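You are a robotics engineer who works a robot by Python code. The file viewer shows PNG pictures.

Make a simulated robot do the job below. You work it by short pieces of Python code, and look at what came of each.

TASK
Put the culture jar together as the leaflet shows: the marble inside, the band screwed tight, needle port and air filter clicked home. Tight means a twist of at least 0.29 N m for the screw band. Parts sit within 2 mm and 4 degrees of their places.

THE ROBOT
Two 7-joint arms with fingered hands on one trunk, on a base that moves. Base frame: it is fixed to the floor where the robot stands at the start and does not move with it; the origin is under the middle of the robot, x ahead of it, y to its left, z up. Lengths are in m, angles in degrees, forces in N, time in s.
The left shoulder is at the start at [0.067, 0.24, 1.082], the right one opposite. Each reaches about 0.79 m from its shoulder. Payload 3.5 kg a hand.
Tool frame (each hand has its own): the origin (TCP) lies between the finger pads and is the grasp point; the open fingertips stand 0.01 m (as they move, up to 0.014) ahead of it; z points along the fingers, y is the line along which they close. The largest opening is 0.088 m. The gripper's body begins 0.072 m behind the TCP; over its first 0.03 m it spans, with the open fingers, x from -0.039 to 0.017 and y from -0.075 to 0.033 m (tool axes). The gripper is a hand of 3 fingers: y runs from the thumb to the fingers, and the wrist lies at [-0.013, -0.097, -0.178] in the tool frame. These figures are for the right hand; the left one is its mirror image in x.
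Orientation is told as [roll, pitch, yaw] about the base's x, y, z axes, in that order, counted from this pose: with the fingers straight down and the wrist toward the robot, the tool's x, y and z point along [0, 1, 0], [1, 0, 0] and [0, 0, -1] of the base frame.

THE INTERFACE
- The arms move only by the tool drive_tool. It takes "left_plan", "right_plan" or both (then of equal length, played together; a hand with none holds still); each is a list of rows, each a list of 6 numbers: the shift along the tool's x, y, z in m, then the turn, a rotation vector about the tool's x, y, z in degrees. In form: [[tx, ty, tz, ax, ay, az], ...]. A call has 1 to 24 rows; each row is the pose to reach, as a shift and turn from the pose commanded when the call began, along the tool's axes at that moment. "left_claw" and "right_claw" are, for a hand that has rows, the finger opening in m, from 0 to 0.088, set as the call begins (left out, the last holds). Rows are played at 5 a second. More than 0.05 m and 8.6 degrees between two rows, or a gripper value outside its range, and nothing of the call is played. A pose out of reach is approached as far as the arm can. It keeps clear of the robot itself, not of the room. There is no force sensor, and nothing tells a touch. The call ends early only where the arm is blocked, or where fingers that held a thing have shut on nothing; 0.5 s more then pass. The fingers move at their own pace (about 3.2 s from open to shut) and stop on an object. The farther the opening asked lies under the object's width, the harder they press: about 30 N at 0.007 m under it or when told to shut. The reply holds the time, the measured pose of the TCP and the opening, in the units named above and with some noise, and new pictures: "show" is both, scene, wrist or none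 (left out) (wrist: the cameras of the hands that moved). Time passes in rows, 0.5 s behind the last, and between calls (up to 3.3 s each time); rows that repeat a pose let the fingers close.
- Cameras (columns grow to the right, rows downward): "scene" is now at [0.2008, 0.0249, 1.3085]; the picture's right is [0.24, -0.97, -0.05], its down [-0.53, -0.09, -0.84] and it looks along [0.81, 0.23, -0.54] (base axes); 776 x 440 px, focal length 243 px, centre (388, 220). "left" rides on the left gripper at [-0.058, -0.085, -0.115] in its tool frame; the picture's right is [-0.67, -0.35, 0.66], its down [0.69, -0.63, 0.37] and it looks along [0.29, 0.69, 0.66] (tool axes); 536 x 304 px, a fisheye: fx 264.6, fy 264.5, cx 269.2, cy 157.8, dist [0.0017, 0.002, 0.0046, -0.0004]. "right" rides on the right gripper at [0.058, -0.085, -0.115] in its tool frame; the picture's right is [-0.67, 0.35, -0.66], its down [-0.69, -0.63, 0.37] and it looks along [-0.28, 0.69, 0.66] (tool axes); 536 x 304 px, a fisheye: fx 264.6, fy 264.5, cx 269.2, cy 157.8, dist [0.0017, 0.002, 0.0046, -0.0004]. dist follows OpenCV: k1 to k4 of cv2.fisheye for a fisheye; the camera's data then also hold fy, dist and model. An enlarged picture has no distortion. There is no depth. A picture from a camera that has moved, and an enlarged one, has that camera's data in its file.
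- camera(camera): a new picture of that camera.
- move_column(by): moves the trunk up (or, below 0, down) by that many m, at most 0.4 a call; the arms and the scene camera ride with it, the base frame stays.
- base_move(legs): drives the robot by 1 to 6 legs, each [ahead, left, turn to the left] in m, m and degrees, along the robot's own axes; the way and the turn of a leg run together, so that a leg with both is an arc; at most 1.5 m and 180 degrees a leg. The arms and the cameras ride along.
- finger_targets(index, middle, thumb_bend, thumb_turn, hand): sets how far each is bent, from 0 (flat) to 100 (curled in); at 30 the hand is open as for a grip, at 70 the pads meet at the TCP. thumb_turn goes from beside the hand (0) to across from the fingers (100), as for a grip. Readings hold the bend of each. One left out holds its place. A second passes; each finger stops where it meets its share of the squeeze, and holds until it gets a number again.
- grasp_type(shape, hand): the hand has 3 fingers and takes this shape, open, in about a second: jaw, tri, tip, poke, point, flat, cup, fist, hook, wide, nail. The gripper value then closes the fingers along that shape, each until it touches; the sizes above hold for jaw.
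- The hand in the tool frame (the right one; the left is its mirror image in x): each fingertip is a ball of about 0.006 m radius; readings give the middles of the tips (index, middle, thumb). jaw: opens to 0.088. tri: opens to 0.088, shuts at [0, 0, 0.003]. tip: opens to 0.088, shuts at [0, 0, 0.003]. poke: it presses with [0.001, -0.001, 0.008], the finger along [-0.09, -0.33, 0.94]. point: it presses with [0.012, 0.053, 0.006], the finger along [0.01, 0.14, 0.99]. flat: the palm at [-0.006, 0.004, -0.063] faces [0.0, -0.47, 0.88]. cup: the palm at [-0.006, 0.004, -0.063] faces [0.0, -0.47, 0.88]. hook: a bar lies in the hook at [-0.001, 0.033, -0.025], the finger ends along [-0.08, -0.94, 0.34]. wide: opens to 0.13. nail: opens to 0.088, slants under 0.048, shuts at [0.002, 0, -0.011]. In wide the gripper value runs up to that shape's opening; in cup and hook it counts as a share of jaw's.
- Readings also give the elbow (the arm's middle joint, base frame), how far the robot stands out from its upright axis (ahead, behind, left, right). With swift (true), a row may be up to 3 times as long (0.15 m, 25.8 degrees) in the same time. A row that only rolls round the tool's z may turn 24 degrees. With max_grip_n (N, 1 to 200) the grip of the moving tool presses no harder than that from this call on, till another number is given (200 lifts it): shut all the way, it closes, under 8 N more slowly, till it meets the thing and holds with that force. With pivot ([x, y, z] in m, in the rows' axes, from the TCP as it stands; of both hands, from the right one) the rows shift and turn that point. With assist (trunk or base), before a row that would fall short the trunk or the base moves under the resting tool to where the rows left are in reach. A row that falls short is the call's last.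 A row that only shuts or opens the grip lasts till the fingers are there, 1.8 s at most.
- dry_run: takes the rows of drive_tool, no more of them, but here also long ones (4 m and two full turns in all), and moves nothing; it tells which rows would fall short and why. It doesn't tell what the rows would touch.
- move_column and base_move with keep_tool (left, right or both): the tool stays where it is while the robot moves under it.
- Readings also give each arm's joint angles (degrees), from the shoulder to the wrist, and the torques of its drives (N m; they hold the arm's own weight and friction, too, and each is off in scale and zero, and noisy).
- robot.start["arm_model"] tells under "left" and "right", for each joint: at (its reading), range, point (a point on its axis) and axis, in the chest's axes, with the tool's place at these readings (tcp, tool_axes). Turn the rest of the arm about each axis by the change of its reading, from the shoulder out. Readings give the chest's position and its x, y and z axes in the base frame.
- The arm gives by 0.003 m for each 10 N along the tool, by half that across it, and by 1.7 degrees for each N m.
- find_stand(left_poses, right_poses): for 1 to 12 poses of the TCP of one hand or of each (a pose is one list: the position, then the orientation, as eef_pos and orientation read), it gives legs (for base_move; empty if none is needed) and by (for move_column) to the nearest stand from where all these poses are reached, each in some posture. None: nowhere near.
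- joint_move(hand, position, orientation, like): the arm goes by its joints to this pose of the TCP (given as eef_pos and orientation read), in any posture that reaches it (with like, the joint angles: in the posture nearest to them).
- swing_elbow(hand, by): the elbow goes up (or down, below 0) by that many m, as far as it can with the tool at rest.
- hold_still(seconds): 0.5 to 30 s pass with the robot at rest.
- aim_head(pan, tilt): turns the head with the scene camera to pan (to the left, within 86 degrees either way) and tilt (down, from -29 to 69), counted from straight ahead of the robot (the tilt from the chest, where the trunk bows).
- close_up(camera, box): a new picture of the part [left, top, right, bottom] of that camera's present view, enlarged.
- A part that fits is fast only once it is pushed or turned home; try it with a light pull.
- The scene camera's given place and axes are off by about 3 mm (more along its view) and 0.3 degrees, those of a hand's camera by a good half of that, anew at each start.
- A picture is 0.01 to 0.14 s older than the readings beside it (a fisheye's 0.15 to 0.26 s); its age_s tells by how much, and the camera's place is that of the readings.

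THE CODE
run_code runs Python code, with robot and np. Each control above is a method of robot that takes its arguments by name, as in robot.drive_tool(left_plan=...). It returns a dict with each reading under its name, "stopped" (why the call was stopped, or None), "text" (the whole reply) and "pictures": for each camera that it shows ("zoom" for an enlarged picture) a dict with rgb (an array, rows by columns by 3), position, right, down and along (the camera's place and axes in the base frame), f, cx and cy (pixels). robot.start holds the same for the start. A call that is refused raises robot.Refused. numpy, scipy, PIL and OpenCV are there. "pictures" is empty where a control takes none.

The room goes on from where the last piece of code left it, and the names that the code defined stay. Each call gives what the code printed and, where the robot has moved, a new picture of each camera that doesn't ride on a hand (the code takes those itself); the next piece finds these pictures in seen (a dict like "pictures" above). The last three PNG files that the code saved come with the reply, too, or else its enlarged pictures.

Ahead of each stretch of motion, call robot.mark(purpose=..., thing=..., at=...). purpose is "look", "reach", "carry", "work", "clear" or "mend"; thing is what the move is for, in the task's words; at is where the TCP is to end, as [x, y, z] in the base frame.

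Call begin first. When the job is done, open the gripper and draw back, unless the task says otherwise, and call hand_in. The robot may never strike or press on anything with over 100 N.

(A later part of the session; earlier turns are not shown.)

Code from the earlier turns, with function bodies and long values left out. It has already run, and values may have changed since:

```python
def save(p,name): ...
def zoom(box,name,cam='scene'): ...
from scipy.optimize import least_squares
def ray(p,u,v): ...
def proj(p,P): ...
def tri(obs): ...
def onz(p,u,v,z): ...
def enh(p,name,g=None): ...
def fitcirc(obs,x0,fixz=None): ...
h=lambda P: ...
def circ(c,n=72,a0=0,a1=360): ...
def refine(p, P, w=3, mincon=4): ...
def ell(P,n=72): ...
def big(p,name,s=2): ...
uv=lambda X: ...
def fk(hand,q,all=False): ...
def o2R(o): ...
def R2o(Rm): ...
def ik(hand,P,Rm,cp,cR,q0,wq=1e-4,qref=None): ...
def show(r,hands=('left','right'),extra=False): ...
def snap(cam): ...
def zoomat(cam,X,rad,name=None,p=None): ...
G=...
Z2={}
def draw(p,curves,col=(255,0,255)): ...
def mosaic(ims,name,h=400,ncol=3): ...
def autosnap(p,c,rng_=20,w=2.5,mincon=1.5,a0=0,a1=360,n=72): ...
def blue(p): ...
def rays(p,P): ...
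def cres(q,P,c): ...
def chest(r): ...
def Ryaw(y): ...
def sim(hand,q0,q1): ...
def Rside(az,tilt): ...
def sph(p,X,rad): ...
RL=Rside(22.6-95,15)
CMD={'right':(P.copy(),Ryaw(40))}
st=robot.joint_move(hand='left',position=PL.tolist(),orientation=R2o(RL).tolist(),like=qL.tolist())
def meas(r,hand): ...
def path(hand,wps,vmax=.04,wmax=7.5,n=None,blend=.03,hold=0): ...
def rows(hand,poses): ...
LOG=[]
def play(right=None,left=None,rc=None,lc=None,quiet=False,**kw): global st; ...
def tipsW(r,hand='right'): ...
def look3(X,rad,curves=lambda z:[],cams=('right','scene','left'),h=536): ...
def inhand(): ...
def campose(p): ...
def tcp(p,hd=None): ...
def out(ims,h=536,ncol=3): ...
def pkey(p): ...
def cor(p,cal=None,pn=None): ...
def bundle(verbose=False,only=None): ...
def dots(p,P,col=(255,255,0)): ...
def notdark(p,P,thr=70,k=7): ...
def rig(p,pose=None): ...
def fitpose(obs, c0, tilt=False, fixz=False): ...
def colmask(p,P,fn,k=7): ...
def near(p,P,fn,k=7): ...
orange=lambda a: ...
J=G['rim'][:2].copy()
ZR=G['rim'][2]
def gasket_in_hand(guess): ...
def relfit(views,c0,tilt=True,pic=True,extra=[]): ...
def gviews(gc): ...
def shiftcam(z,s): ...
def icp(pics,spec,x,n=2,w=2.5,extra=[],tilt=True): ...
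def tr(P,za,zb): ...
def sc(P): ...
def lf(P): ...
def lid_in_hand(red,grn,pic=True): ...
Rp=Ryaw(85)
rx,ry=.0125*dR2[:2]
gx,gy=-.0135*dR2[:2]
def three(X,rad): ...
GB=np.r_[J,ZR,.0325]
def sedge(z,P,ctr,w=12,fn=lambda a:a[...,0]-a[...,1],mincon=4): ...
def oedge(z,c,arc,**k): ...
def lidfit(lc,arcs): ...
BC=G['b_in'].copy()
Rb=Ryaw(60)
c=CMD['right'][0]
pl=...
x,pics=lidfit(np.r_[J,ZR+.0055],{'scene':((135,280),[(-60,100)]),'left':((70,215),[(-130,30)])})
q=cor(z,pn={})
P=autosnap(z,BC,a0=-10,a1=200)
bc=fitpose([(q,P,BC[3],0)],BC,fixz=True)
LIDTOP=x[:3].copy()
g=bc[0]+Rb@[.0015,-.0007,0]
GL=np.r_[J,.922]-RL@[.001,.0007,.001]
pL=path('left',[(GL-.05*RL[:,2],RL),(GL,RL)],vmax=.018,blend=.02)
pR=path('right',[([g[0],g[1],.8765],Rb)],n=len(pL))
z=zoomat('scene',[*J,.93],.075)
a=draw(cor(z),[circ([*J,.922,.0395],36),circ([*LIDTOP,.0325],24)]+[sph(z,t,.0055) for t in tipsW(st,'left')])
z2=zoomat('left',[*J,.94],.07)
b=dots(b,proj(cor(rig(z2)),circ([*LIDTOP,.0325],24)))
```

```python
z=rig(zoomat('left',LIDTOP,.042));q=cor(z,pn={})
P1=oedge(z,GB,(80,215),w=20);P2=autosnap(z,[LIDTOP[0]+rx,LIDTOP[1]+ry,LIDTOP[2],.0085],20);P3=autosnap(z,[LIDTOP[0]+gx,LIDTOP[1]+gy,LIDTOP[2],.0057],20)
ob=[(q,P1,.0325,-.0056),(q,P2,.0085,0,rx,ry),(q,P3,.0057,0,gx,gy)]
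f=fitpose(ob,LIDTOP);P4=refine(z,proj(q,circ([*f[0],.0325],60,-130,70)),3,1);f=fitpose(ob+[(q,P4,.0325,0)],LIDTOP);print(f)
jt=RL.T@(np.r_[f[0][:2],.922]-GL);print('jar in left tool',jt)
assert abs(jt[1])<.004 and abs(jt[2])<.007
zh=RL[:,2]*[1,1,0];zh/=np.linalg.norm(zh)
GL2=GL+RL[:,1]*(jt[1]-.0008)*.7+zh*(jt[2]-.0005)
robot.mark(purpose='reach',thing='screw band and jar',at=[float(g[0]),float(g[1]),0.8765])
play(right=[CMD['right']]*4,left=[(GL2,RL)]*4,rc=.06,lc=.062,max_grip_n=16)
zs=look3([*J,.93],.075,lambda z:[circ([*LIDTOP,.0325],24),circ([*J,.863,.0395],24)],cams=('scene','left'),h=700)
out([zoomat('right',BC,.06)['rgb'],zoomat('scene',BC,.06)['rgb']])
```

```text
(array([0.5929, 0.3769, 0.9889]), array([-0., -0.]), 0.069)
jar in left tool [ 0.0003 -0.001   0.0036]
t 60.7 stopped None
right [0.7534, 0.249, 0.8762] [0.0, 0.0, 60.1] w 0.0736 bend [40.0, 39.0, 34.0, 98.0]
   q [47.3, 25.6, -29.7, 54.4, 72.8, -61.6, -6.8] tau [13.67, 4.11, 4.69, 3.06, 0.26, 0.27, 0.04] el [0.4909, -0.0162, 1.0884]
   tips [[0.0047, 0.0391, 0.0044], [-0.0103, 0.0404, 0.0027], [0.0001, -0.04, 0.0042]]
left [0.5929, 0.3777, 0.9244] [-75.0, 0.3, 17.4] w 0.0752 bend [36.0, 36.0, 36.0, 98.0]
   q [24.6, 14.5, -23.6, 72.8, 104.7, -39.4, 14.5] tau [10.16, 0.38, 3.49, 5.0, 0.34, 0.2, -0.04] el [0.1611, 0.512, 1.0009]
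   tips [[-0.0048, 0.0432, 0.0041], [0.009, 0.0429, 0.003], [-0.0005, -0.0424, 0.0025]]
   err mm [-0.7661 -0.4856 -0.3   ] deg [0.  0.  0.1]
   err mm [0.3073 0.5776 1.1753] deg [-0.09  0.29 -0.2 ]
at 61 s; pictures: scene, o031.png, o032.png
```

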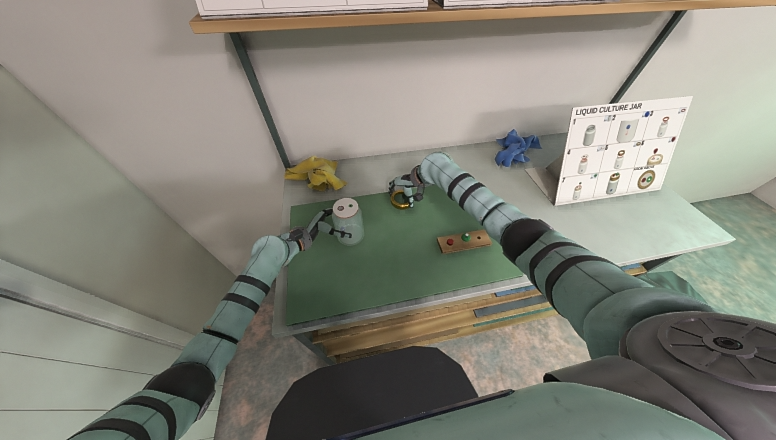

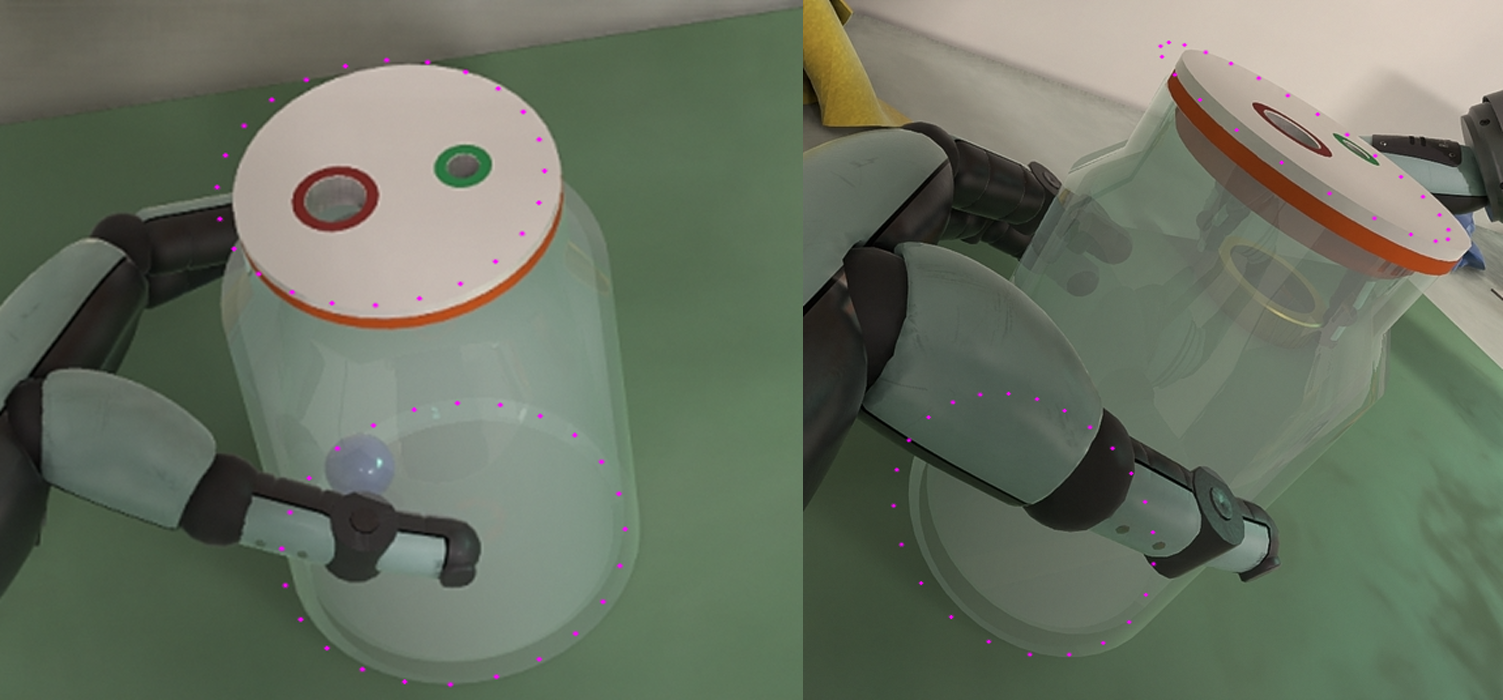

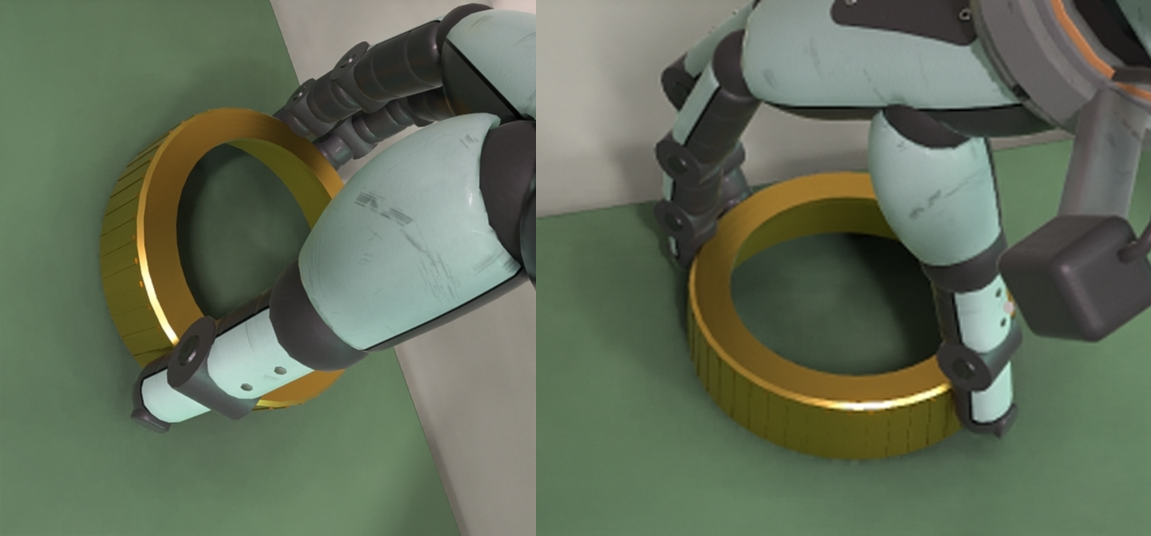

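```python
def lidobs(z,lc,garc,larcs,rng_=22):
    q=cor(z,pn={})
    P2=autosnap(z,[lc[0]+rx,lc[1]+ry,lc[2],.0085],rng_);P3=autosnap(z,[lc[0]+gx,lc[1]+gy,lc[2],.0057],rng_)
    ob=[(q,P2,.0085,0,rx,ry),(q,P3,.0057,0,gx,gy)];f=fitpose(ob,lc,fixz=True)[0]
    if garc: ob.append((q,oedge(z,[f[0],f[1],f[2]-.0056,.0325],garc,w=8),.0325,-.0056))
    for a in larcs: ob.append((q,refine(z,proj(q,circ([*f,.0325],60,*a)),4,1),.0325,0))
    return ob
lc=LIDTOP+[.0005,-.0035,0]
zS=zoomat('scene',lc,.042);zL=rig(zoomat('left',lc,.042))
oS=lidobs(zS,lc,(135,280),[(-60,100)]);oL=lidobs(zL,lc,(80,215),[(-130,70)])
print('scene',fitpose(oS,lc,True,True));print('left',fitpose(oL,lc,True))
zb=zoomat('scene',[lc[0],lc[1],.865],.048);Pb=autosnap(zb,[lc[0],lc[1],.8655,.0365],12,3,.8,215,320);Pb2=autosnap(Z2['scene','rim'],G['rim'],3)
print('bottom',fitpose([(cor(zb,pn={}),Pb,.0365,0)],[lc[0],lc[1],.8655],fixz=True))
def band_obs(z,bc,ia,oa):
    q=cor(z,pn={});P=autosnap(z,[*bc[:3],.0279],22,a0=ia[0],a1=ia[1]);f=fitpose([(q,P,.0279,0)],bc,fixz=True)[0]
    P2=refine(z,proj(q,circ([f[0],f[1],f[2]-.018,.0373],40,*oa)),5,1.5)
    return [(q,P,.0279,0),(q,P2,.0373,-.018)]
z=rig(zoomat('right',bc[0],.048));oB=band_obs(z,bc[0],(5,215),(135,220));fb=fitpose(oB,bc[0],True);print(fb,fitpose(oB[:1],bc[0]));bt=Rb.T@(fb[0]-CMD['right'][0]);print(bt)
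out([dots(z,np.vstack([o[1] for o in oB])),dots(zb,Pb),dots(zL,np.vstack([o[1] for o in oL]))])
```

```text
scene (array([0.5932, 0.3765, 0.9892]), array([0.59, 0.36]), 0.086)
left (array([0.5922, 0.376 , 0.9892]), array([ 0.11, -0.23]), 0.106)
bottom (array([0.5924, 0.3734, 0.8655]), array([-0., -0.]), 0.153)
(array([0.7578, 0.2487, 0.879 ]), array([ 0.06, -0.34]), 0.04) (array([0.7575, 0.2484, 0.8794]), array([0., 0.]), 0.029)
[-0.0036  0.0012 -0.0025]
at 61 s; pictures: o033.png
```

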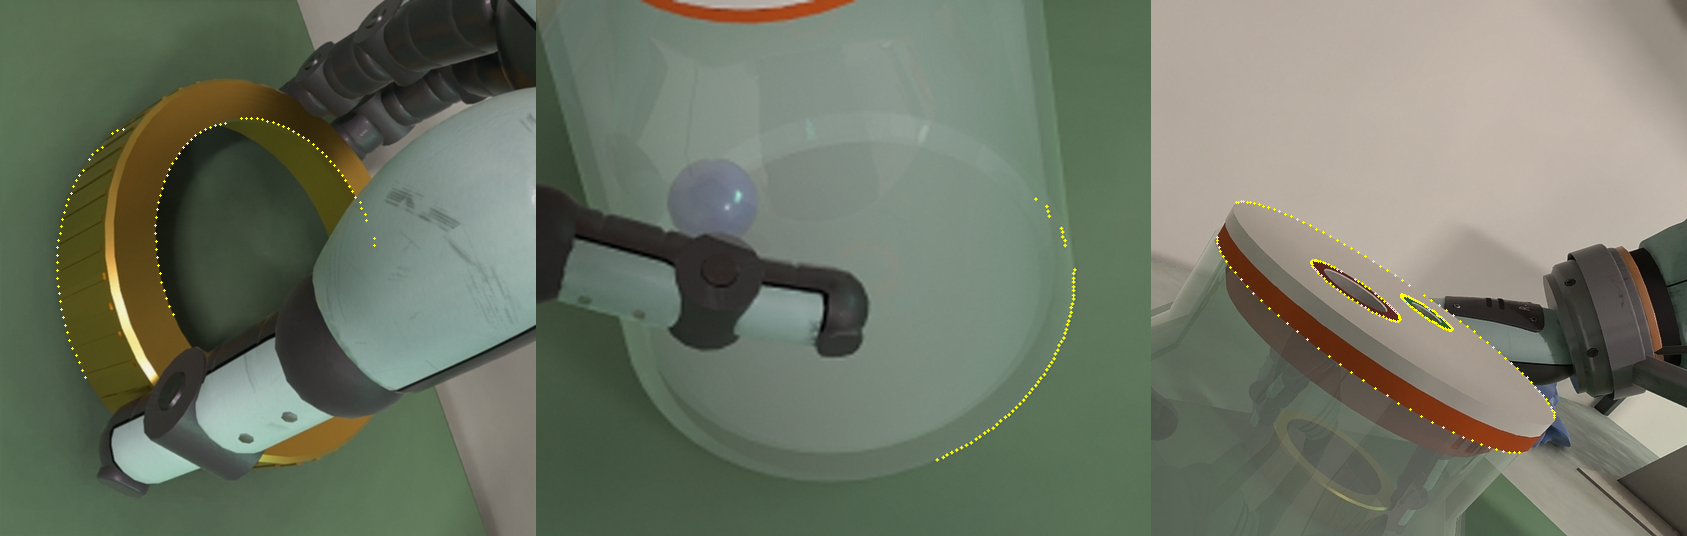

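```python
J=np.array([.5931,.3768]);LIDTOP=np.r_[J,.9892];GB=np.r_[J,ZR,.0325];GT=np.r_[J,ZR+.003,.0325]
bt=np.array([-.0035,.001,-.0027]);Y0=142;Rs=Ryaw(Y0);g=np.r_[J,0]-Rs@bt
c=CMD['right'][0]
pl=path('right',[([c[0]-.003,c[1]+.002,.93],Rb),([g[0]+.075,g[1]-.06,1.04],Ryaw(100)),([g[0],g[1],1.04],Rs),([g[0],g[1],1.014],Rs)],vmax=.032,blend=.02,wmax=8)
test=pl[1::2]+[(np.r_[J,.993]-Ryaw(y)@bt,Ryaw(y)) for y in range(Y0,0,-15)]
t=robot.dry_run(right_plan=rows('right',test))['text'];print(len(pl),len(test),t)
if t.startswith('every row'):
    robot.mark(purpose='carry',thing='screw band',at=[float(g[0]),float(g[1]),0.995])
    play(right=pl);show(st,['left'])
```

```text
16 18 every row is in reach
right fingertips at the last pose, as now bent (base frame): [[0.63, 0.39, 0.986], [0.633, 0.375, 0.987], [0.552, 0.375, 0.986]]
t 64.4 stopped None
right [0.5925, 0.374, 1.0133] [0.1, -0.3, 142.2] w 0.0723 bend [40.0, 40.0, 35.0, 98.0]
   q [68.3, 12.9, -34.7, 49.5, 122.2, -115.8, -41.4] tau [15.15, 3.58, 4.19, 3.51, 0.39, 0.28, 0.08] el [0.5067, 0.0929, 1.1689]
   tips [[0.0047, 0.038, 0.0036], [-0.0098, 0.0391, 0.0032], [0.0008, -0.0406, 0.0037]]
   err mm [ 0.7668  0.5737 -0.7   ] deg [0.11 0.3  0.2 ]
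t 64.4 stopped None
left [0.593, 0.3779, 0.9244] [-75.0, 0.3, 17.4] w 0.0752 bend [36.0, 36.0, 36.0, 98.0]
   q [24.6, 14.5, -23.7, 72.8, 104.6, -39.4, 14.4] tau [10.4, 1.0, 3.6, 4.55, 0.19, 0.28, -0.01] el [0.1611, 0.512, 1.0009]
   tips [[-0.0048, 0.0432, 0.0041], [0.009, 0.0429, 0.003], [-0.0005, -0.0424, 0.0025]]
at 64 s; pictures: scene
```

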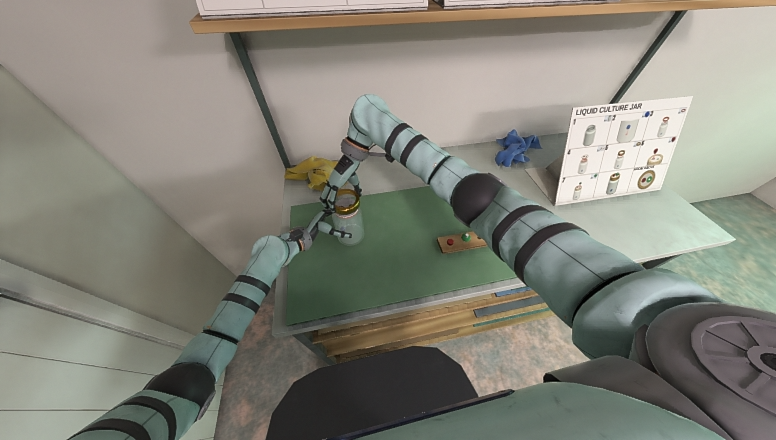

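```python
bcw=CMD['right'][0]+CMD['right'][1]@bt
pics=three([*J,1.0],.05)
out([draw(cor(z,pn={}),[circ(GB,24),circ([*bcw,.0279],24),circ([bcw[0],bcw[1],bcw[2]-.018,.0373],24)]) for z in pics.values()])
```

```text
at 64 s; pictures: o034.png
```

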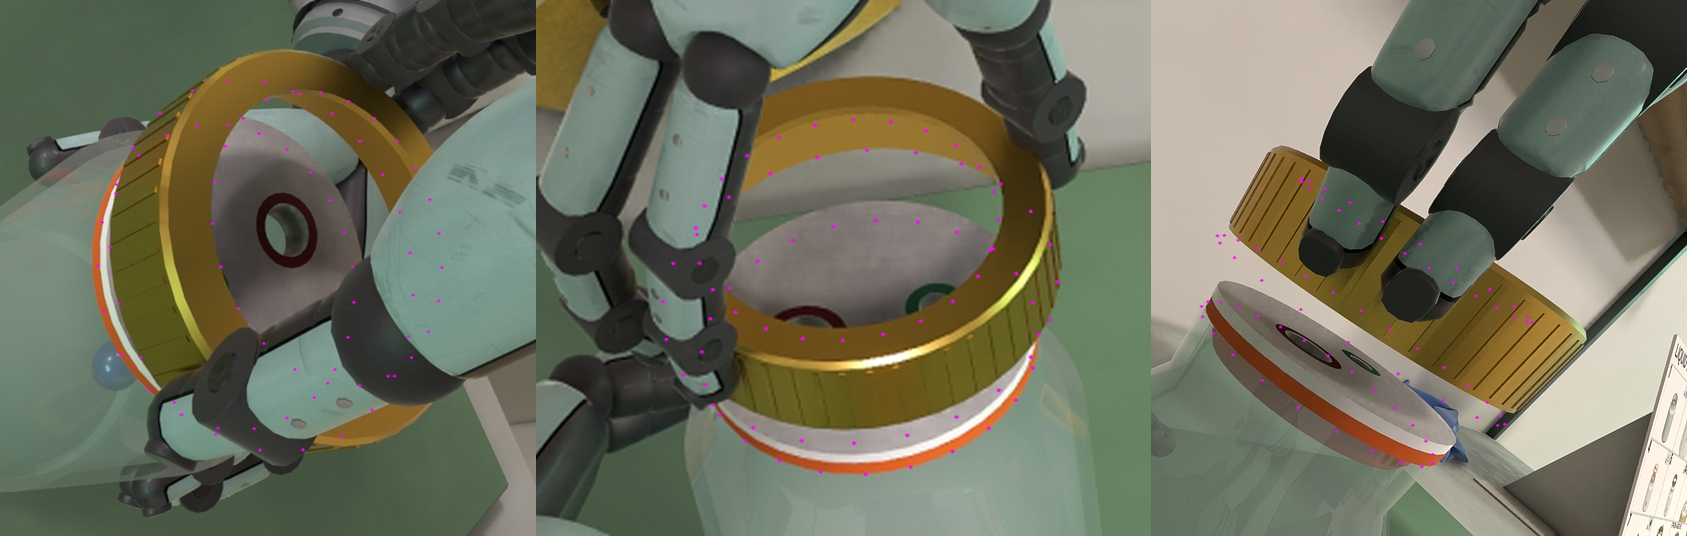

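```python
gold=lambda a:(a[...,0]+a[...,1]-2*a[...,2])/(a.sum(-1)+30)*300
def gedge(z,c,arc,**k): return oedge(z,c,arc,fn=gold,**k)
RED=np.r_[LIDTOP+[rx,ry,0],.0085];LT=np.r_[LIDTOP,.0325]
bb=np.r_[bcw-[0,0,.018],.0373]
vs={'right':(pics['right'],[(oedge(pics['right'],GB,(225,290),w=14),GB),(autosnap(pics['right'],RED,18),RED)],[(autosnap(pics['right'],[*bcw,.0279],10,a0=90,a1=295),.0279,0),(gedge(pics['right'],bb,(205,290),w=8),.0373,-.018)]),
'scene':(pics['scene'],[(oedge(pics['scene'],GB,(150,280),w=10),GB),(autosnap(pics['scene'],LT,6,a0=-20,a1=55),LT)],[(autosnap(pics['scene'],[*bcw,.0279],20,a0=-205,a1=65),.0279,0),(gedge(pics['scene'],bb,(165,290),w=18),.0373,-.018)]),
'left':(pics['left'],[(oedge(pics['left'],GB,(75,215),w=10),GB),(autosnap(pics['left'],LT,8,a0=-135,a1=75),LT)],[(gedge(pics['left'],bb+[.002,0,0,0],(80,220),w=14),.0373,-.018)])}
x=relfit(vs,bcw,pic=False)
specB={'right':([(GB,(230,290)),(RED,(0,360))],[(.0279,0,(90,295)),(.0373,-.018,(205,290))]),
'scene':([(GB,(150,275)),(LT,(-20,55))],[(.0279,0,(-205,65)),(.0373,-.018,(165,280))]),
'left':([(GB,(75,215)),(LT,(-135,75))],[(.0373,-.018,(72,225))])}
x=icp(pics,specB,x,n=3,w=3,extra=[(.0373,-.001)]);print('offset mm',(x[:3]-LIDTOP)*1000)
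```

```text
obj [0.5943 0.3763 1.0191] tilt [-0.27 -0.55] med 0.063 shifts {'right': array([0.5, 0.8, 0.5]), 'scene': array([-0.7, -0.1,  0.7]), 'left': array([-0.2,  1. , -0.6])}
obj [0.5943 0.3762 1.0191] tilt [-0.3  -0.45] med 0.05 shifts {'right': array([0.4, 0.8, 0.5]), 'scene': array([-0.7, -0.1,  0.7]), 'left': array([-0.3,  1. , -0.6])}
obj [0.5943 0.3762 1.0191] tilt [-0.32 -0.45] med 0.05 shifts {'right': array([0.4, 0.8, 0.5]), 'scene': array([-0.7, -0.1,  0.7]), 'left': array([-0.3,  1. , -0.6])}
obj [0.5943 0.3762 1.0191] tilt [-0.31 -0.45] med 0.054 shifts {'right': array([0.4, 0.8, 0.5]), 'scene': array([-0.7, -0.1,  0.7]), 'left': array([-0.3,  1. , -0.6])}
offset mm [ 1.2    -0.6239 29.899 ]
at 64 s; pictures: o035.png
```

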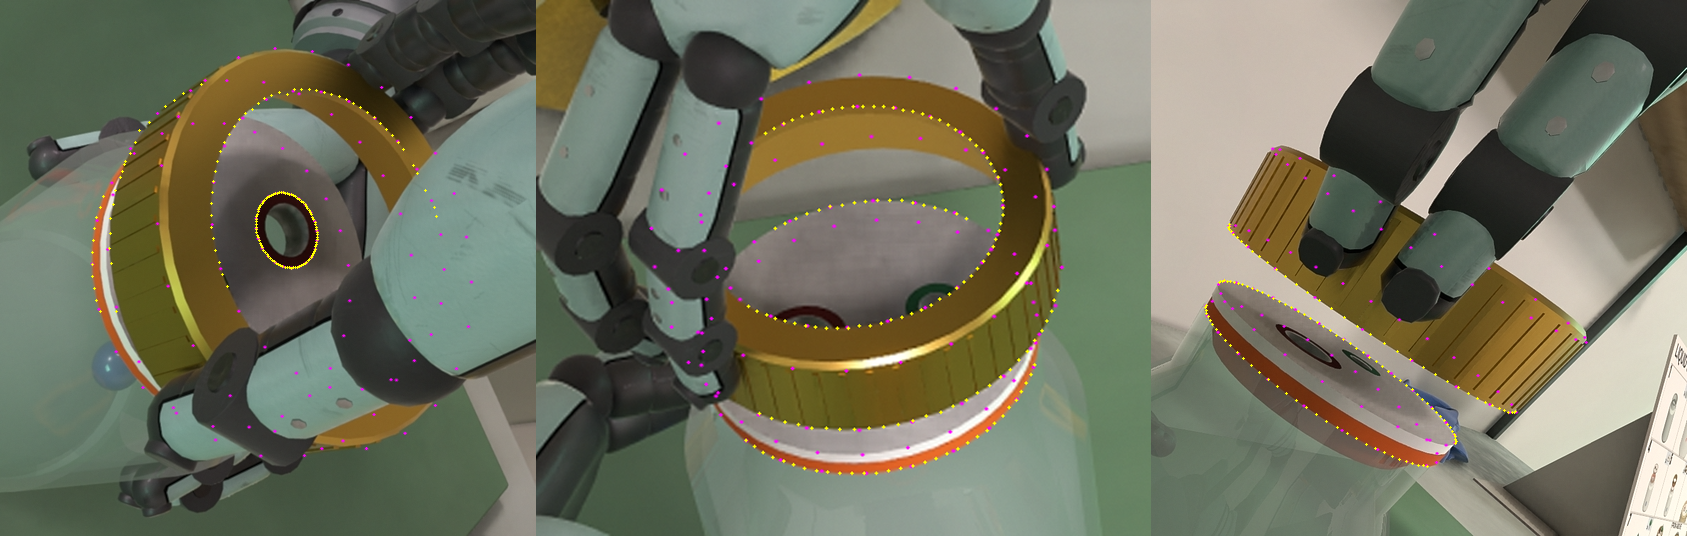

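```python
def jac(r,hand):
    cp,cR=chest(r);P,T,ps,ax=fk(hand,r[hand+'_joint angles'],True)
    ps=ps@cR.T;ax=ax@cR.T;P=cR@P
    return np.c_[np.cross(ax,P-ps),ax],ps,ax,P,cR@T
def greg(r,hand):
    Jm,ps,ax,P,T=jac(r,hand);gz=np.array([0,0,9.81]);cols=[]
    for n,X in((3,ps[3]),(4,ps[5]),(6,ps[6])):
        cols.append([ax[i]@np.cross(X-ps[i],gz) if i<n else 0 for i in range(7)])
    for k in range(3): cols.append([ax[i]@np.cross(T[:,k]*.1,gz) for i in range(7)])
    return np.c_[np.array(cols).T,np.eye(7)]
SG=np.array([.3,.3,.25,.25,.07,.05,.03])
def fitgrav(hand,rs):
    A=np.vstack([greg(r,hand)/SG[:,None] for r in rs]);b=np.concatenate([np.array(r[hand+'_joint torques'])/SG for r in rs])
    A2=np.vstack([A,np.diag(np.r_[[.3]*6,1/SG/2])]);w=np.linalg.lstsq(A2,np.r_[b,np.zeros(13)],rcond=None)[0]
    print(hand,w.round(2),'res',((A@w-b).reshape(-1,7).std(0)*SG).round(3));return w
bad=(32.3,33.6,38.1,45.5,46.8,52.2,19.7)
GW={'right':fitgrav('right',[r for c,r in LOG if r['clock'] not in bad]),'left':fitgrav('left',[r for c,r in LOG])}
def dtau(r,hand): return np.array(r[hand+'_joint torques'])-greg(r,hand)@GW[hand]
def wrench(r,hand):
    Jm=jac(r,hand)[0];A=np.vstack([Jm/SG[:,None],np.diag(1/np.array([10,10,30,.1,.1,2]))])
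    w=np.linalg.lstsq(A,np.r_[dtau(r,hand)/SG,np.zeros(6)],rcond=None)[0]
    return w.round(2)
Jm=jac(st,'right')[0];A=np.vstack([Jm/SG[:,None],np.diag(1/np.array([10,10,30,.1,.1,2]))]);print('sd',np.sqrt(np.diag(np.linalg.inv(A.T@A))))
for c,r in LOG:
    if r['clock'] in bad: print(r['clock'],wrench(r,'right'))
c=CMD['right'][0];d=LIDTOP-x[:3];ZB0=c[2]+d[2]   # TCP z at which band top = lid top
cb=c+[d[0],d[1],0]
play(right=path('right',[(cb+[0,0,-.006],Rs),([cb[0],cb[1],ZB0+.009],Rs)],n=6,blend=0))
print(wrench(st,'right'),wrench(st,'left'))
pics=three([*J,.99],.05);out([z['rgb'] for z in pics.values()])
```

```text
right [ 2.36  1.03  0.84  0.03  0.02 -0.3  -0.85 -0.06  0.96 -0.53  0.11  0.03 -0.01] res [0.293 0.384 0.23  0.297 0.052 0.034 0.036]
left [ 3.01  0.89  0.86 -0.37  0.   -0.13 -0.65 -0.57  0.77 -0.12  0.06 -0.01 -0.01] res [0.209 0.353 0.168 0.166 0.036 0.036 0.015]
sd [0.5764 0.5929 0.5228 0.0843 0.0889 0.0621]
19.7 [-0.03 -0.11 -0.31 -0.08  0.02 -0.08]
32.3 [ 1.07 -0.03 -3.2   0.03  0.03  0.05]
33.6 [-0.08 -0.92 -1.63 -0.11 -0.01 -0.08]
38.1 [-0.32  0.57 -4.68 -0.05 -0.05 -0.02]
45.5 [ 0.22  0.18 -5.14 -0.1   0.04 -0.05]
46.8 [-1.98 -0.55 -2.19 -0.08  0.04 -0.09]
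52.2 [-0.38  0.46 -2.22 -0.02 -0.06 -0.02]
t 65.7 stopped None
right [0.5914, 0.3746, 0.9935] [0.2, -0.3, 142.2] w 0.072 bend [41.0, 40.0, 35.0, 98.0]
   q [67.2, 11.7, -34.7, 47.4, 119.7, -113.8, -44.6] tau [14.64, 3.15, 4.8, 3.59, 0.38, 0.3, -0.03] el [0.4985, 0.096, 1.1567]
   tips [[0.0047, 0.038, 0.0036], [-0.0098, 0.0391, 0.0032], [0.0002, -0.0416, 0.0044]]
   err mm [0.8668 0.5498 0.399 ] deg [0.03 0.36 0.2 ]
[ 0.4   0.23 -0.46  0.1   0.02 -0.03] [ 0.81  0.75 -0.13  0.02  0.06 -0.14]
at 66 s; pictures: scene, o036.png
```

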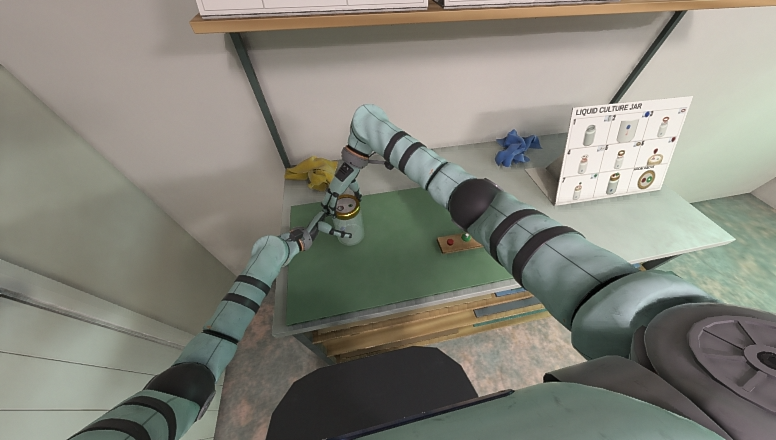

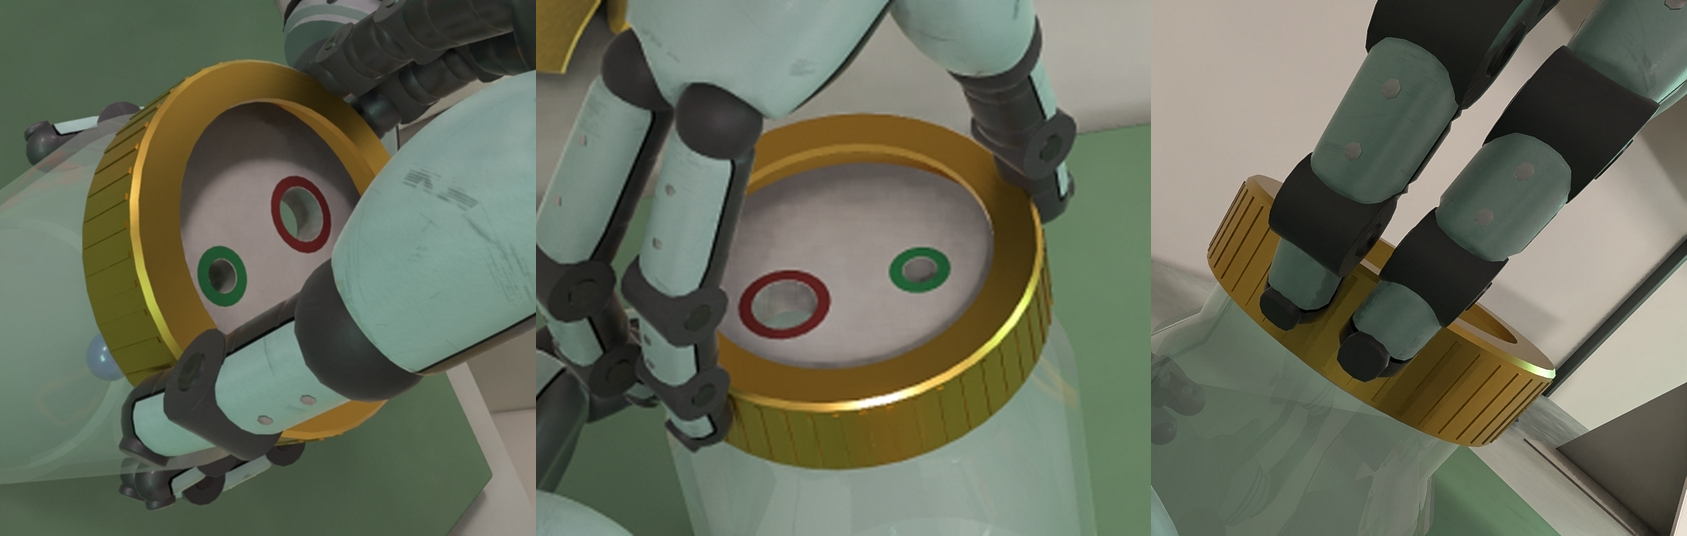

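```python
for h_ in(.0065,.0045,.0025):
    play(right=[(np.array([cb[0],cb[1],ZB0+h_]),Rs)],quiet=True)
    w=wrench(st,'right');print(h_,w,st['right_eef_pos'],st['right_fingertips'])
    if w[2]<-1.8: break
def ringmask(z,kind):
    a=z['rgb'].astype(float)+1
    if kind=='red': return (a[...,0]>1.6*a[...,1])&(a[...,2]>.65*a[...,1])&(a[...,0]>35)
    return (a[...,1]>1.7*a[...,0])&(a[...,1]>35)
def bandfit(yaw,hb,cams=('right','scene','left'),pic=True):
    pics=three([*J,.99],.048);vs={};bcw=LIDTOP+[0,0,hb];bb=np.r_[bcw-[0,0,.018],.0373]
    RED=np.r_[LIDTOP+[rx,ry,0],.0085];GRN=np.r_[LIDTOP+[gx,gy,0],.0057]
    for cam in cams:
        z=pics[cam]
        if cam=='left': continue
        ref=[(near(z,autosnap(z,RED,22),lambda a:ringmask(z,'red'),5),RED),(near(z,autosnap(z,GRN,22),lambda a:ringmask(z,'grn'),5),GRN)]
        ia,oa=((yaw-50,yaw+150),(yaw+65,yaw+148)) if cam=='right' else ((0,360),(125,280))
        vs[cam]=(z,ref,[(autosnap(z,[*bcw,.0279],20,a0=ia[0],a1=ia[1]),.0279,0),(gedge(z,bb,oa,w=16),.0373,-.018)])
    x=relfit(vs,bcw,pic=pic);print('band offset mm',(x[:3]-LIDTOP)*1000)
    z=pics['left'];P=gedge(z,bb,(75,222),w=25);print('left cam band',fitpose([(cor(rig(z),pn={}),P,.0373,-.018)],bcw,False))
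    return x,pics
x,pics=bandfit(Y0,h_+.001)
```

```text
0.0065 [ 0.33  1.57 -3.91 -0.05 -0.03  0.09] [0.5901, 0.3739, 0.9932] [[0.0047, 0.038, 0.0036], [-0.0098, 0.0391, 0.0032], [0.0002, -0.0416, 0.0044]]
obj [0.5932 0.3765 0.9972] tilt [ 0.28 -0.18] med 0.156 shifts {'right': array([ 0.7, -0.9,  3. ]), 'scene': array([-1. , -1.1,  0.7])}
band offset mm [ 0.0872 -0.3468  8.0104]
left cam band (array([0.5978, 0.3736, 0.9949]), array([ 0., -0.]), 0.075)
at 66 s; pictures: scene, o037.png
```

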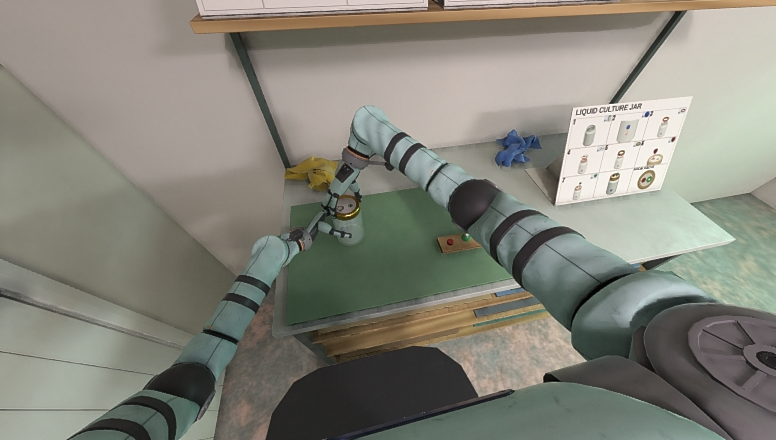

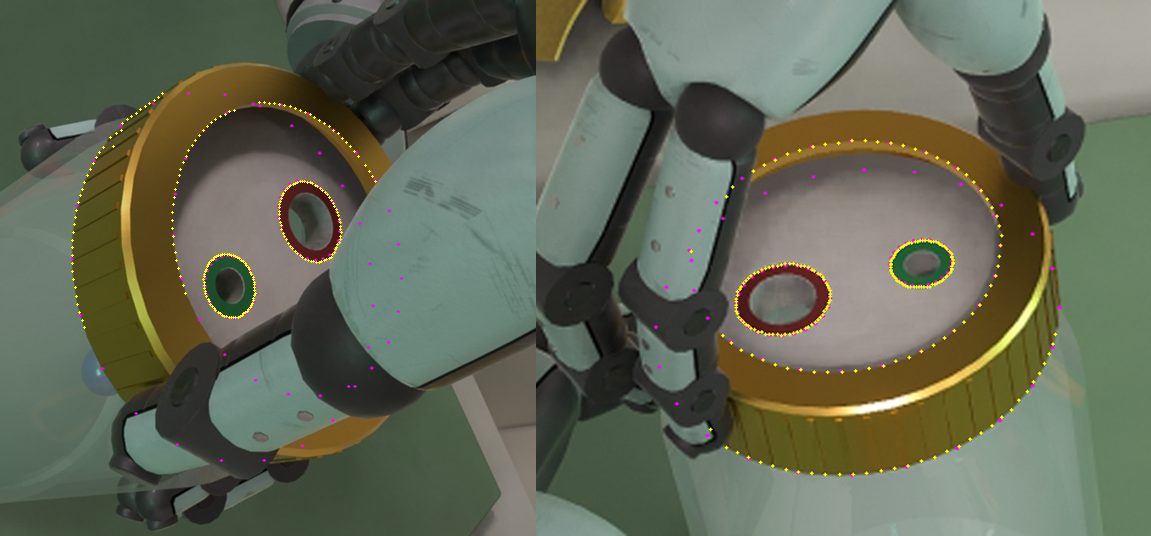

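```python
bt=np.array([-.0029,-.0005,0]);CC=(CMD['right'][0]+Rs@bt)[:2];print(CC)
def arc(y0,y1,z0,z1,b0,b1=None,step=8.4,c0=None):
    b1=b0 if b1 is None else b1;c0=CC if c0 is None else c0
    N=int(np.ceil(abs(y1-y0)/step+1.5));ta=min(1.5,N/2);o=[]
    for i in range(1,N+1):
        s=i*i/(2*ta)/(N-ta) if i<ta else 1-(N-i)**2/(2*ta)/(N-ta) if i>N-ta else (i-ta/2)/(N-ta)
        R_=Ryaw(y0+(y1-y0)*s);o.append((np.r_[c0+(CC-c0)*s,z0+(z1-z0)*s]-R_@(b0+(b1-b0)*s),R_))
    return o
def W(): print('R',wrench(st,'right'),'L',wrench(st,'left'),'Lw',st['left_width'],st['left_fingertips'],st['left_orientation'])
z0=CMD['right'][0][2]
robot.mark(purpose='work',thing='screw band',at=[float(CC[0]),float(CC[1]),float(z0-.0015)])
play(right=arc(Y0,22,z0,z0-.0015,bt));W()
pics=three([*J,.99],.05);out([z['rgb'] for z in pics.values()])
```

```text
[0.5927 0.376 ]
t 69.9 stopped None
right [0.5928, 0.3801, 0.9923] [0.1, -0.3, 22.2] w 0.0736 bend [41.0, 39.0, 33.0, 98.0]
   q [50.9, 11.4, -42.4, 90.8, 49.5, -113.9, 93.5] tau [10.05, 1.0, 4.51, 2.54, 0.23, -0.28, -0.02] el [0.4658, 0.0609, 1.0794]
   tips [[0.0047, 0.038, 0.0036], [-0.0106, 0.0385, 0.0047], [0.0009, -0.0422, 0.0042]]
   err mm [0.7102 1.1963 3.199 ] deg [ 0.21 -0.24  0.2 ]
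R [-1.38 -2.77 -2.51  0.04  0.04 -0.06] L [-2.11  1.92  0.36  0.08 -0.01  0.3 ] Lw 0.0761 [[-0.0048, 0.0432, 0.0041], [0.0096, 0.0436, 0.0041], [-0.0005, -0.0424, 0.0025]] [-75.0, 0.3, 17.4]
at 70 s; pictures: scene, o038.png
```

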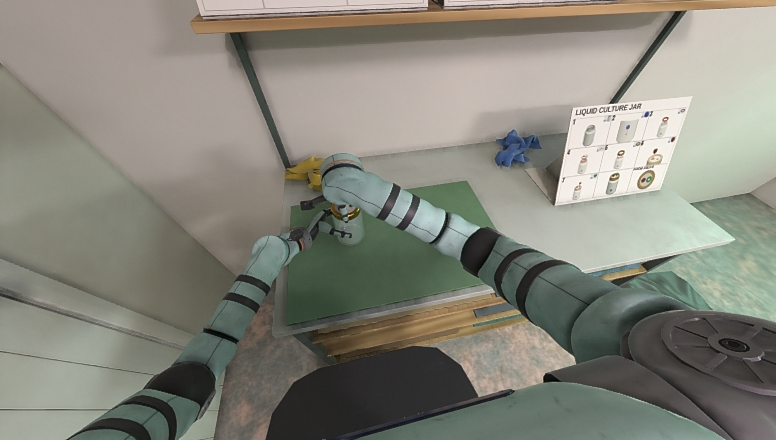

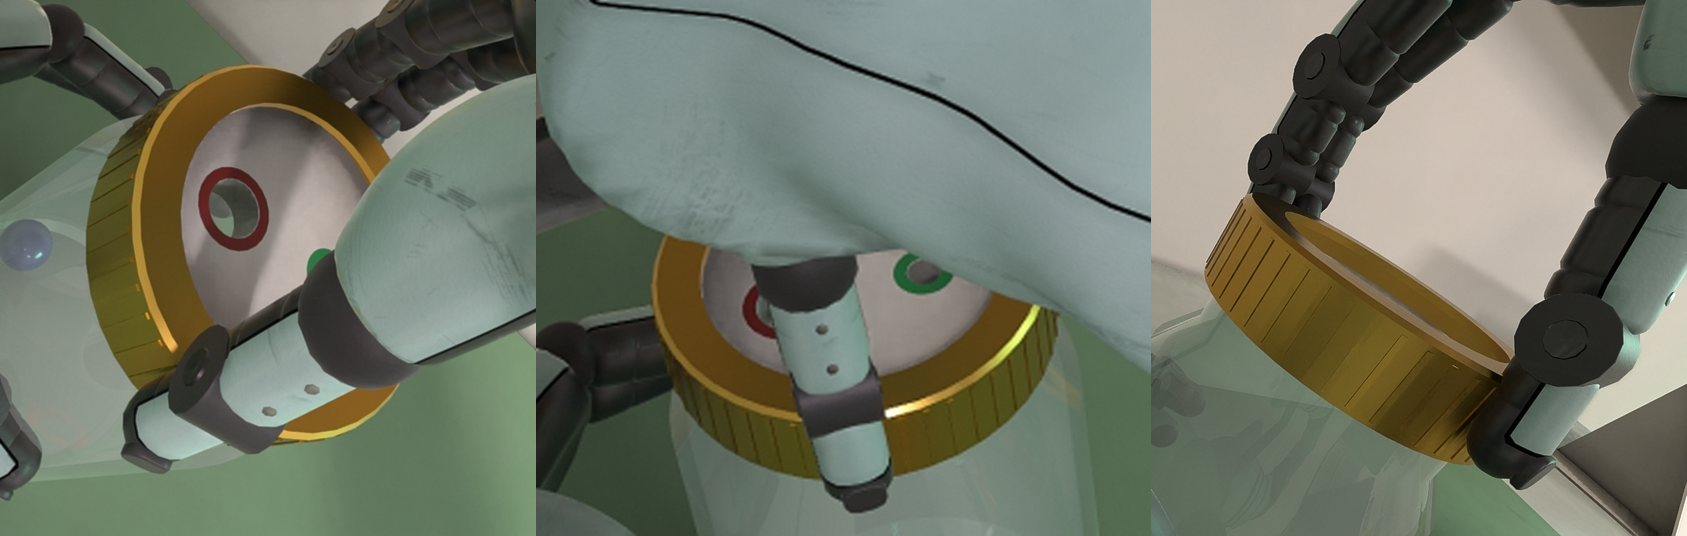

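```python
LBOX=None
def bandh(pic=False):
    z=rig(zoomat('left',[*J,.985],.046));q=cor(z,pn={});c=np.array([.5934,.3758,.977,.0373])
    P=gedge(z,c,(85,215),w=30)
    s=least_squares(lambda v:cres(q,P,np.r_[c[:2],v[0],c[3]])*1000,[.977],loss='cauchy',f_scale=.3,x_scale=1e-3)
    return round((s.x[0]+.018-.9898)*1000,2),dots(z,P)
print('h',bandh()[0])
b0=np.zeros(3);CC=CC+[0,.0005]
def regrip(y0,y1,z):
    robot.mark(purpose='work',thing='screw band',at=[float(CC[0]),float(CC[1]),float(z)])
    play(right=[CMD['right']],rc=.088,quiet=True)
    hh=bandh()[0];print('open h',hh);W()
    pl=arc(y0,y1,z,z,b0,step=20)
    if np.linalg.norm(CMD['right'][0]-np.r_[CC,z])>1e-5: pl=[(np.r_[CC,z],Ryaw(y0+6))]+arc(y0+6,y1,z,z,b0,step=20)
    play(right=pl,quiet=True);W()
    return hh
ZG=ZB0+.0065
regrip(22,Y0,ZG)
x,pics=bandfit(Y0,.0063)
```

```text
h 5.53
open h 5.78
R [-0.72 -0.95  0.7   0.   -0.03 -0.08] L [-0.33  0.47  0.79  0.01  0.01  0.08] Lw 0.0758 [[-0.0048, 0.0432, 0.0041], [0.0096, 0.0436, 0.0041], [-0.0005, -0.0424, 0.0025]] [-75.0, 0.2, 17.4]
R [ 0.1   0.08  0.17 -0.01  0.   -0.03] L [-1.03  1.4   1.17 -0.03 -0.   -0.2 ] Lw 0.0758 [[-0.0048, 0.0432, 0.0041], [0.0096, 0.0436, 0.0041], [-0.0005, -0.0424, 0.0025]] [-75.0, 0.2, 17.4]
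obj [0.5932 0.3764 0.9959] tilt [ 0.13 -0.12] med 0.134 shifts {'right': array([1.1, 0.6, 1.5]), 'scene': array([-1.4, -1. ,  1. ])}
band offset mm [ 0.0917 -0.4076  6.7146]
left cam band (array([0.5964, 0.3746, 0.9944]), array([ 0., -0.]), 0.098)
at 74 s; pictures: scene, o039.png
```

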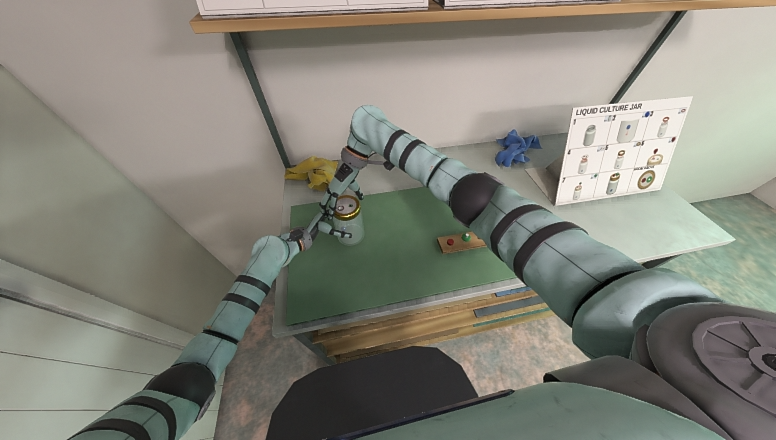

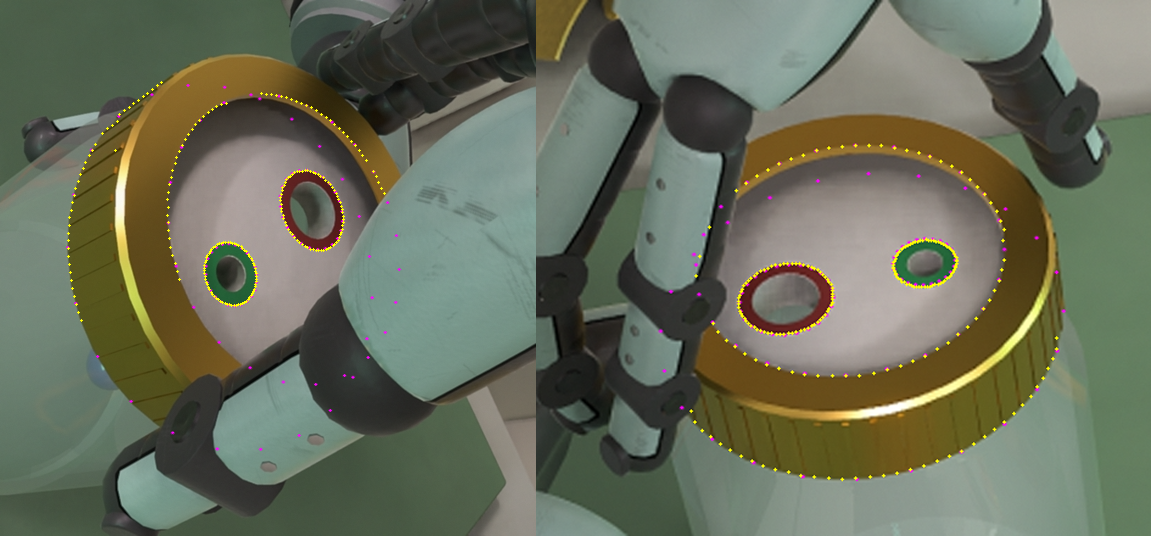

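```python
def stroke(y0,y1,z,grip=14,step=14,dz=None):
    if grip: play(right=[CMD['right']],rc=.06,max_grip_n=grip,quiet=True);print('grip',st['right_width'],st['right_fingertips']);W()
    dz=(y0-y1)/360*.004+.0004 if dz is None else dz
    try: play(right=arc(y0,y1,z,z-dz,b0,step=step),quiet=True)
    except robot.Refused as e:
        print('refused',e);play(right=arc(y0,y1,z,z-dz,b0),quiet=True)
    print('turned',st['right_orientation'],st['right_width'],st['right_fingertips'],st['right_joint torques'],'h',bandh()[0]);W()
stroke(Y0,22,ZG)
assert wrench(st,'right')[5]>-.25
ZG-=.0013;regrip(22,Y0,ZG)
stroke(Y0,22,ZG)
assert wrench(st,'right')[5]>-.25
ZG-=.0013;regrip(22,Y0,ZG)
x,pics=bandfit(Y0,.004)
```

```text
grip 0.0696 [[0.0053, 0.0391, 0.0034], [-0.0086, 0.0384, 0.0035], [-0.0004, -0.0402, 0.0033]]
R [-1.94  0.37 -0.07 -0.03 -0.03  0.03] L [ 0.87 -0.67  0.27 -0.01  0.02  0.07] Lw 0.0758 [[-0.0048, 0.0432, 0.0041], [0.0096, 0.0436, 0.0041], [-0.0005, -0.0424, 0.0025]] [-75.0, 0.1, 17.6]
turned [0.0, 0.0, 21.9] 0.0683 [[0.0043, 0.0405, 0.0034], [-0.0086, 0.0384, 0.0035], [-0.0004, -0.0402, 0.0033]] [11.58, 1.24, 5.55, 2.91, -0.24, -0.07, -0.02] h 4.24
R [ 0.88 -0.56 -0.85  0.05 -0.    0.04] L [-0.84 -0.27 -0.12  0.   -0.01  0.14] Lw 0.0758 [[-0.0048, 0.0432, 0.0041], [0.0096, 0.0436, 0.0041], [-0.0005, -0.0424, 0.0025]] [-74.9, 0.3, 17.5]
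open h 4.4
R [-0.97 -0.57  1.09 -0.01 -0.08 -0.11] L [-1.11  0.21  1.11  0.01  0.02  0.1 ] Lw 0.0758 [[-0.0048, 0.0432, 0.0041], [0.0096, 0.0436, 0.0041], [-0.0005, -0.0424, 0.0025]] [-74.9, 0.2, 17.5]
R [ 0.13  0.51 -0.35 -0.03 -0.03 -0.05] L [-0.22 -0.18  0.2  -0.06 -0.   -0.03] Lw 0.0757 [[-0.0048, 0.0432, 0.0041], [0.0101, 0.043, 0.0037], [-0.0005, -0.0424, 0.0025]] [-75.0, 0.2, 17.3]
grip 0.0676 [[0.006, 0.0396, 0.0029], [-0.0109, 0.0393, 0.0025], [0.0001, -0.0396, 0.0028]]
R [-0.73  0.19  0.17 -0.   -0.02 -0.01] L [ 0.71  0.14 -0.39 -0.03  0.11 -0.1 ] Lw 0.0757 [[-0.0048, 0.0432, 0.0041], [0.0101, 0.043, 0.0037], [-0.0005, -0.0424, 0.0025]] [-75.0, 0.2, 17.3]
turned [0.0, -0.2, 22.0] 0.0681 [[0.0047, 0.04, 0.003], [-0.0079, 0.04, 0.0028], [0.0001, -0.0396, 0.0028]] [11.56, 1.52, 6.02, 2.55, -0.41, -0.37, 0.01] h 3.04
R [ 0.52 -1.77 -0.16 -0.01 -0.07 -0.1 ] L [-1.13  0.79  0.19  0.01 -0.05  0.14] Lw 0.0757 [[-0.0048, 0.0432, 0.0041], [0.0101, 0.043, 0.0037], [-0.0005, -0.0424, 0.0025]] [-75.0, 0.3, 17.2]
open h 2.93
R [-0.11 -0.48  0.34  0.   -0.03 -0.07] L [-0.48  0.45 -0.02  0.03 -0.02  0.1 ] Lw 0.0757 [[-0.0048, 0.0432, 0.0041], [0.0101, 0.043, 0.0037], [-0.0005, -0.0424, 0.0025]] [-75.0, 0.3, 17.3]
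R [-0.17 -0.56  0.73 -0.05 -0.04 -0.01] L [-1.92  0.82  1.13  0.05 -0.02  0.04] Lw 0.0754 [[-0.0048, 0.0432, 0.0041], [0.0095, 0.0424, 0.0041], [-0.0005, -0.0424, 0.0025]] [-75.0, 0.3, 17.5]
obj [0.5932 0.3765 0.9932] tilt [ 0.25 -0.21] med 0.09 shifts {'right': array([ 0.9, -0.3,  0.6]), 'scene': array([-1.6, -0.8,  1.2])}
band offset mm [ 0.1347 -0.3384  3.9809]
left cam band (array([0.5954, 0.3743, 0.9918]), array([-0.,  0.]), 0.097)
at 89 s; pictures: scene, o040.png
```

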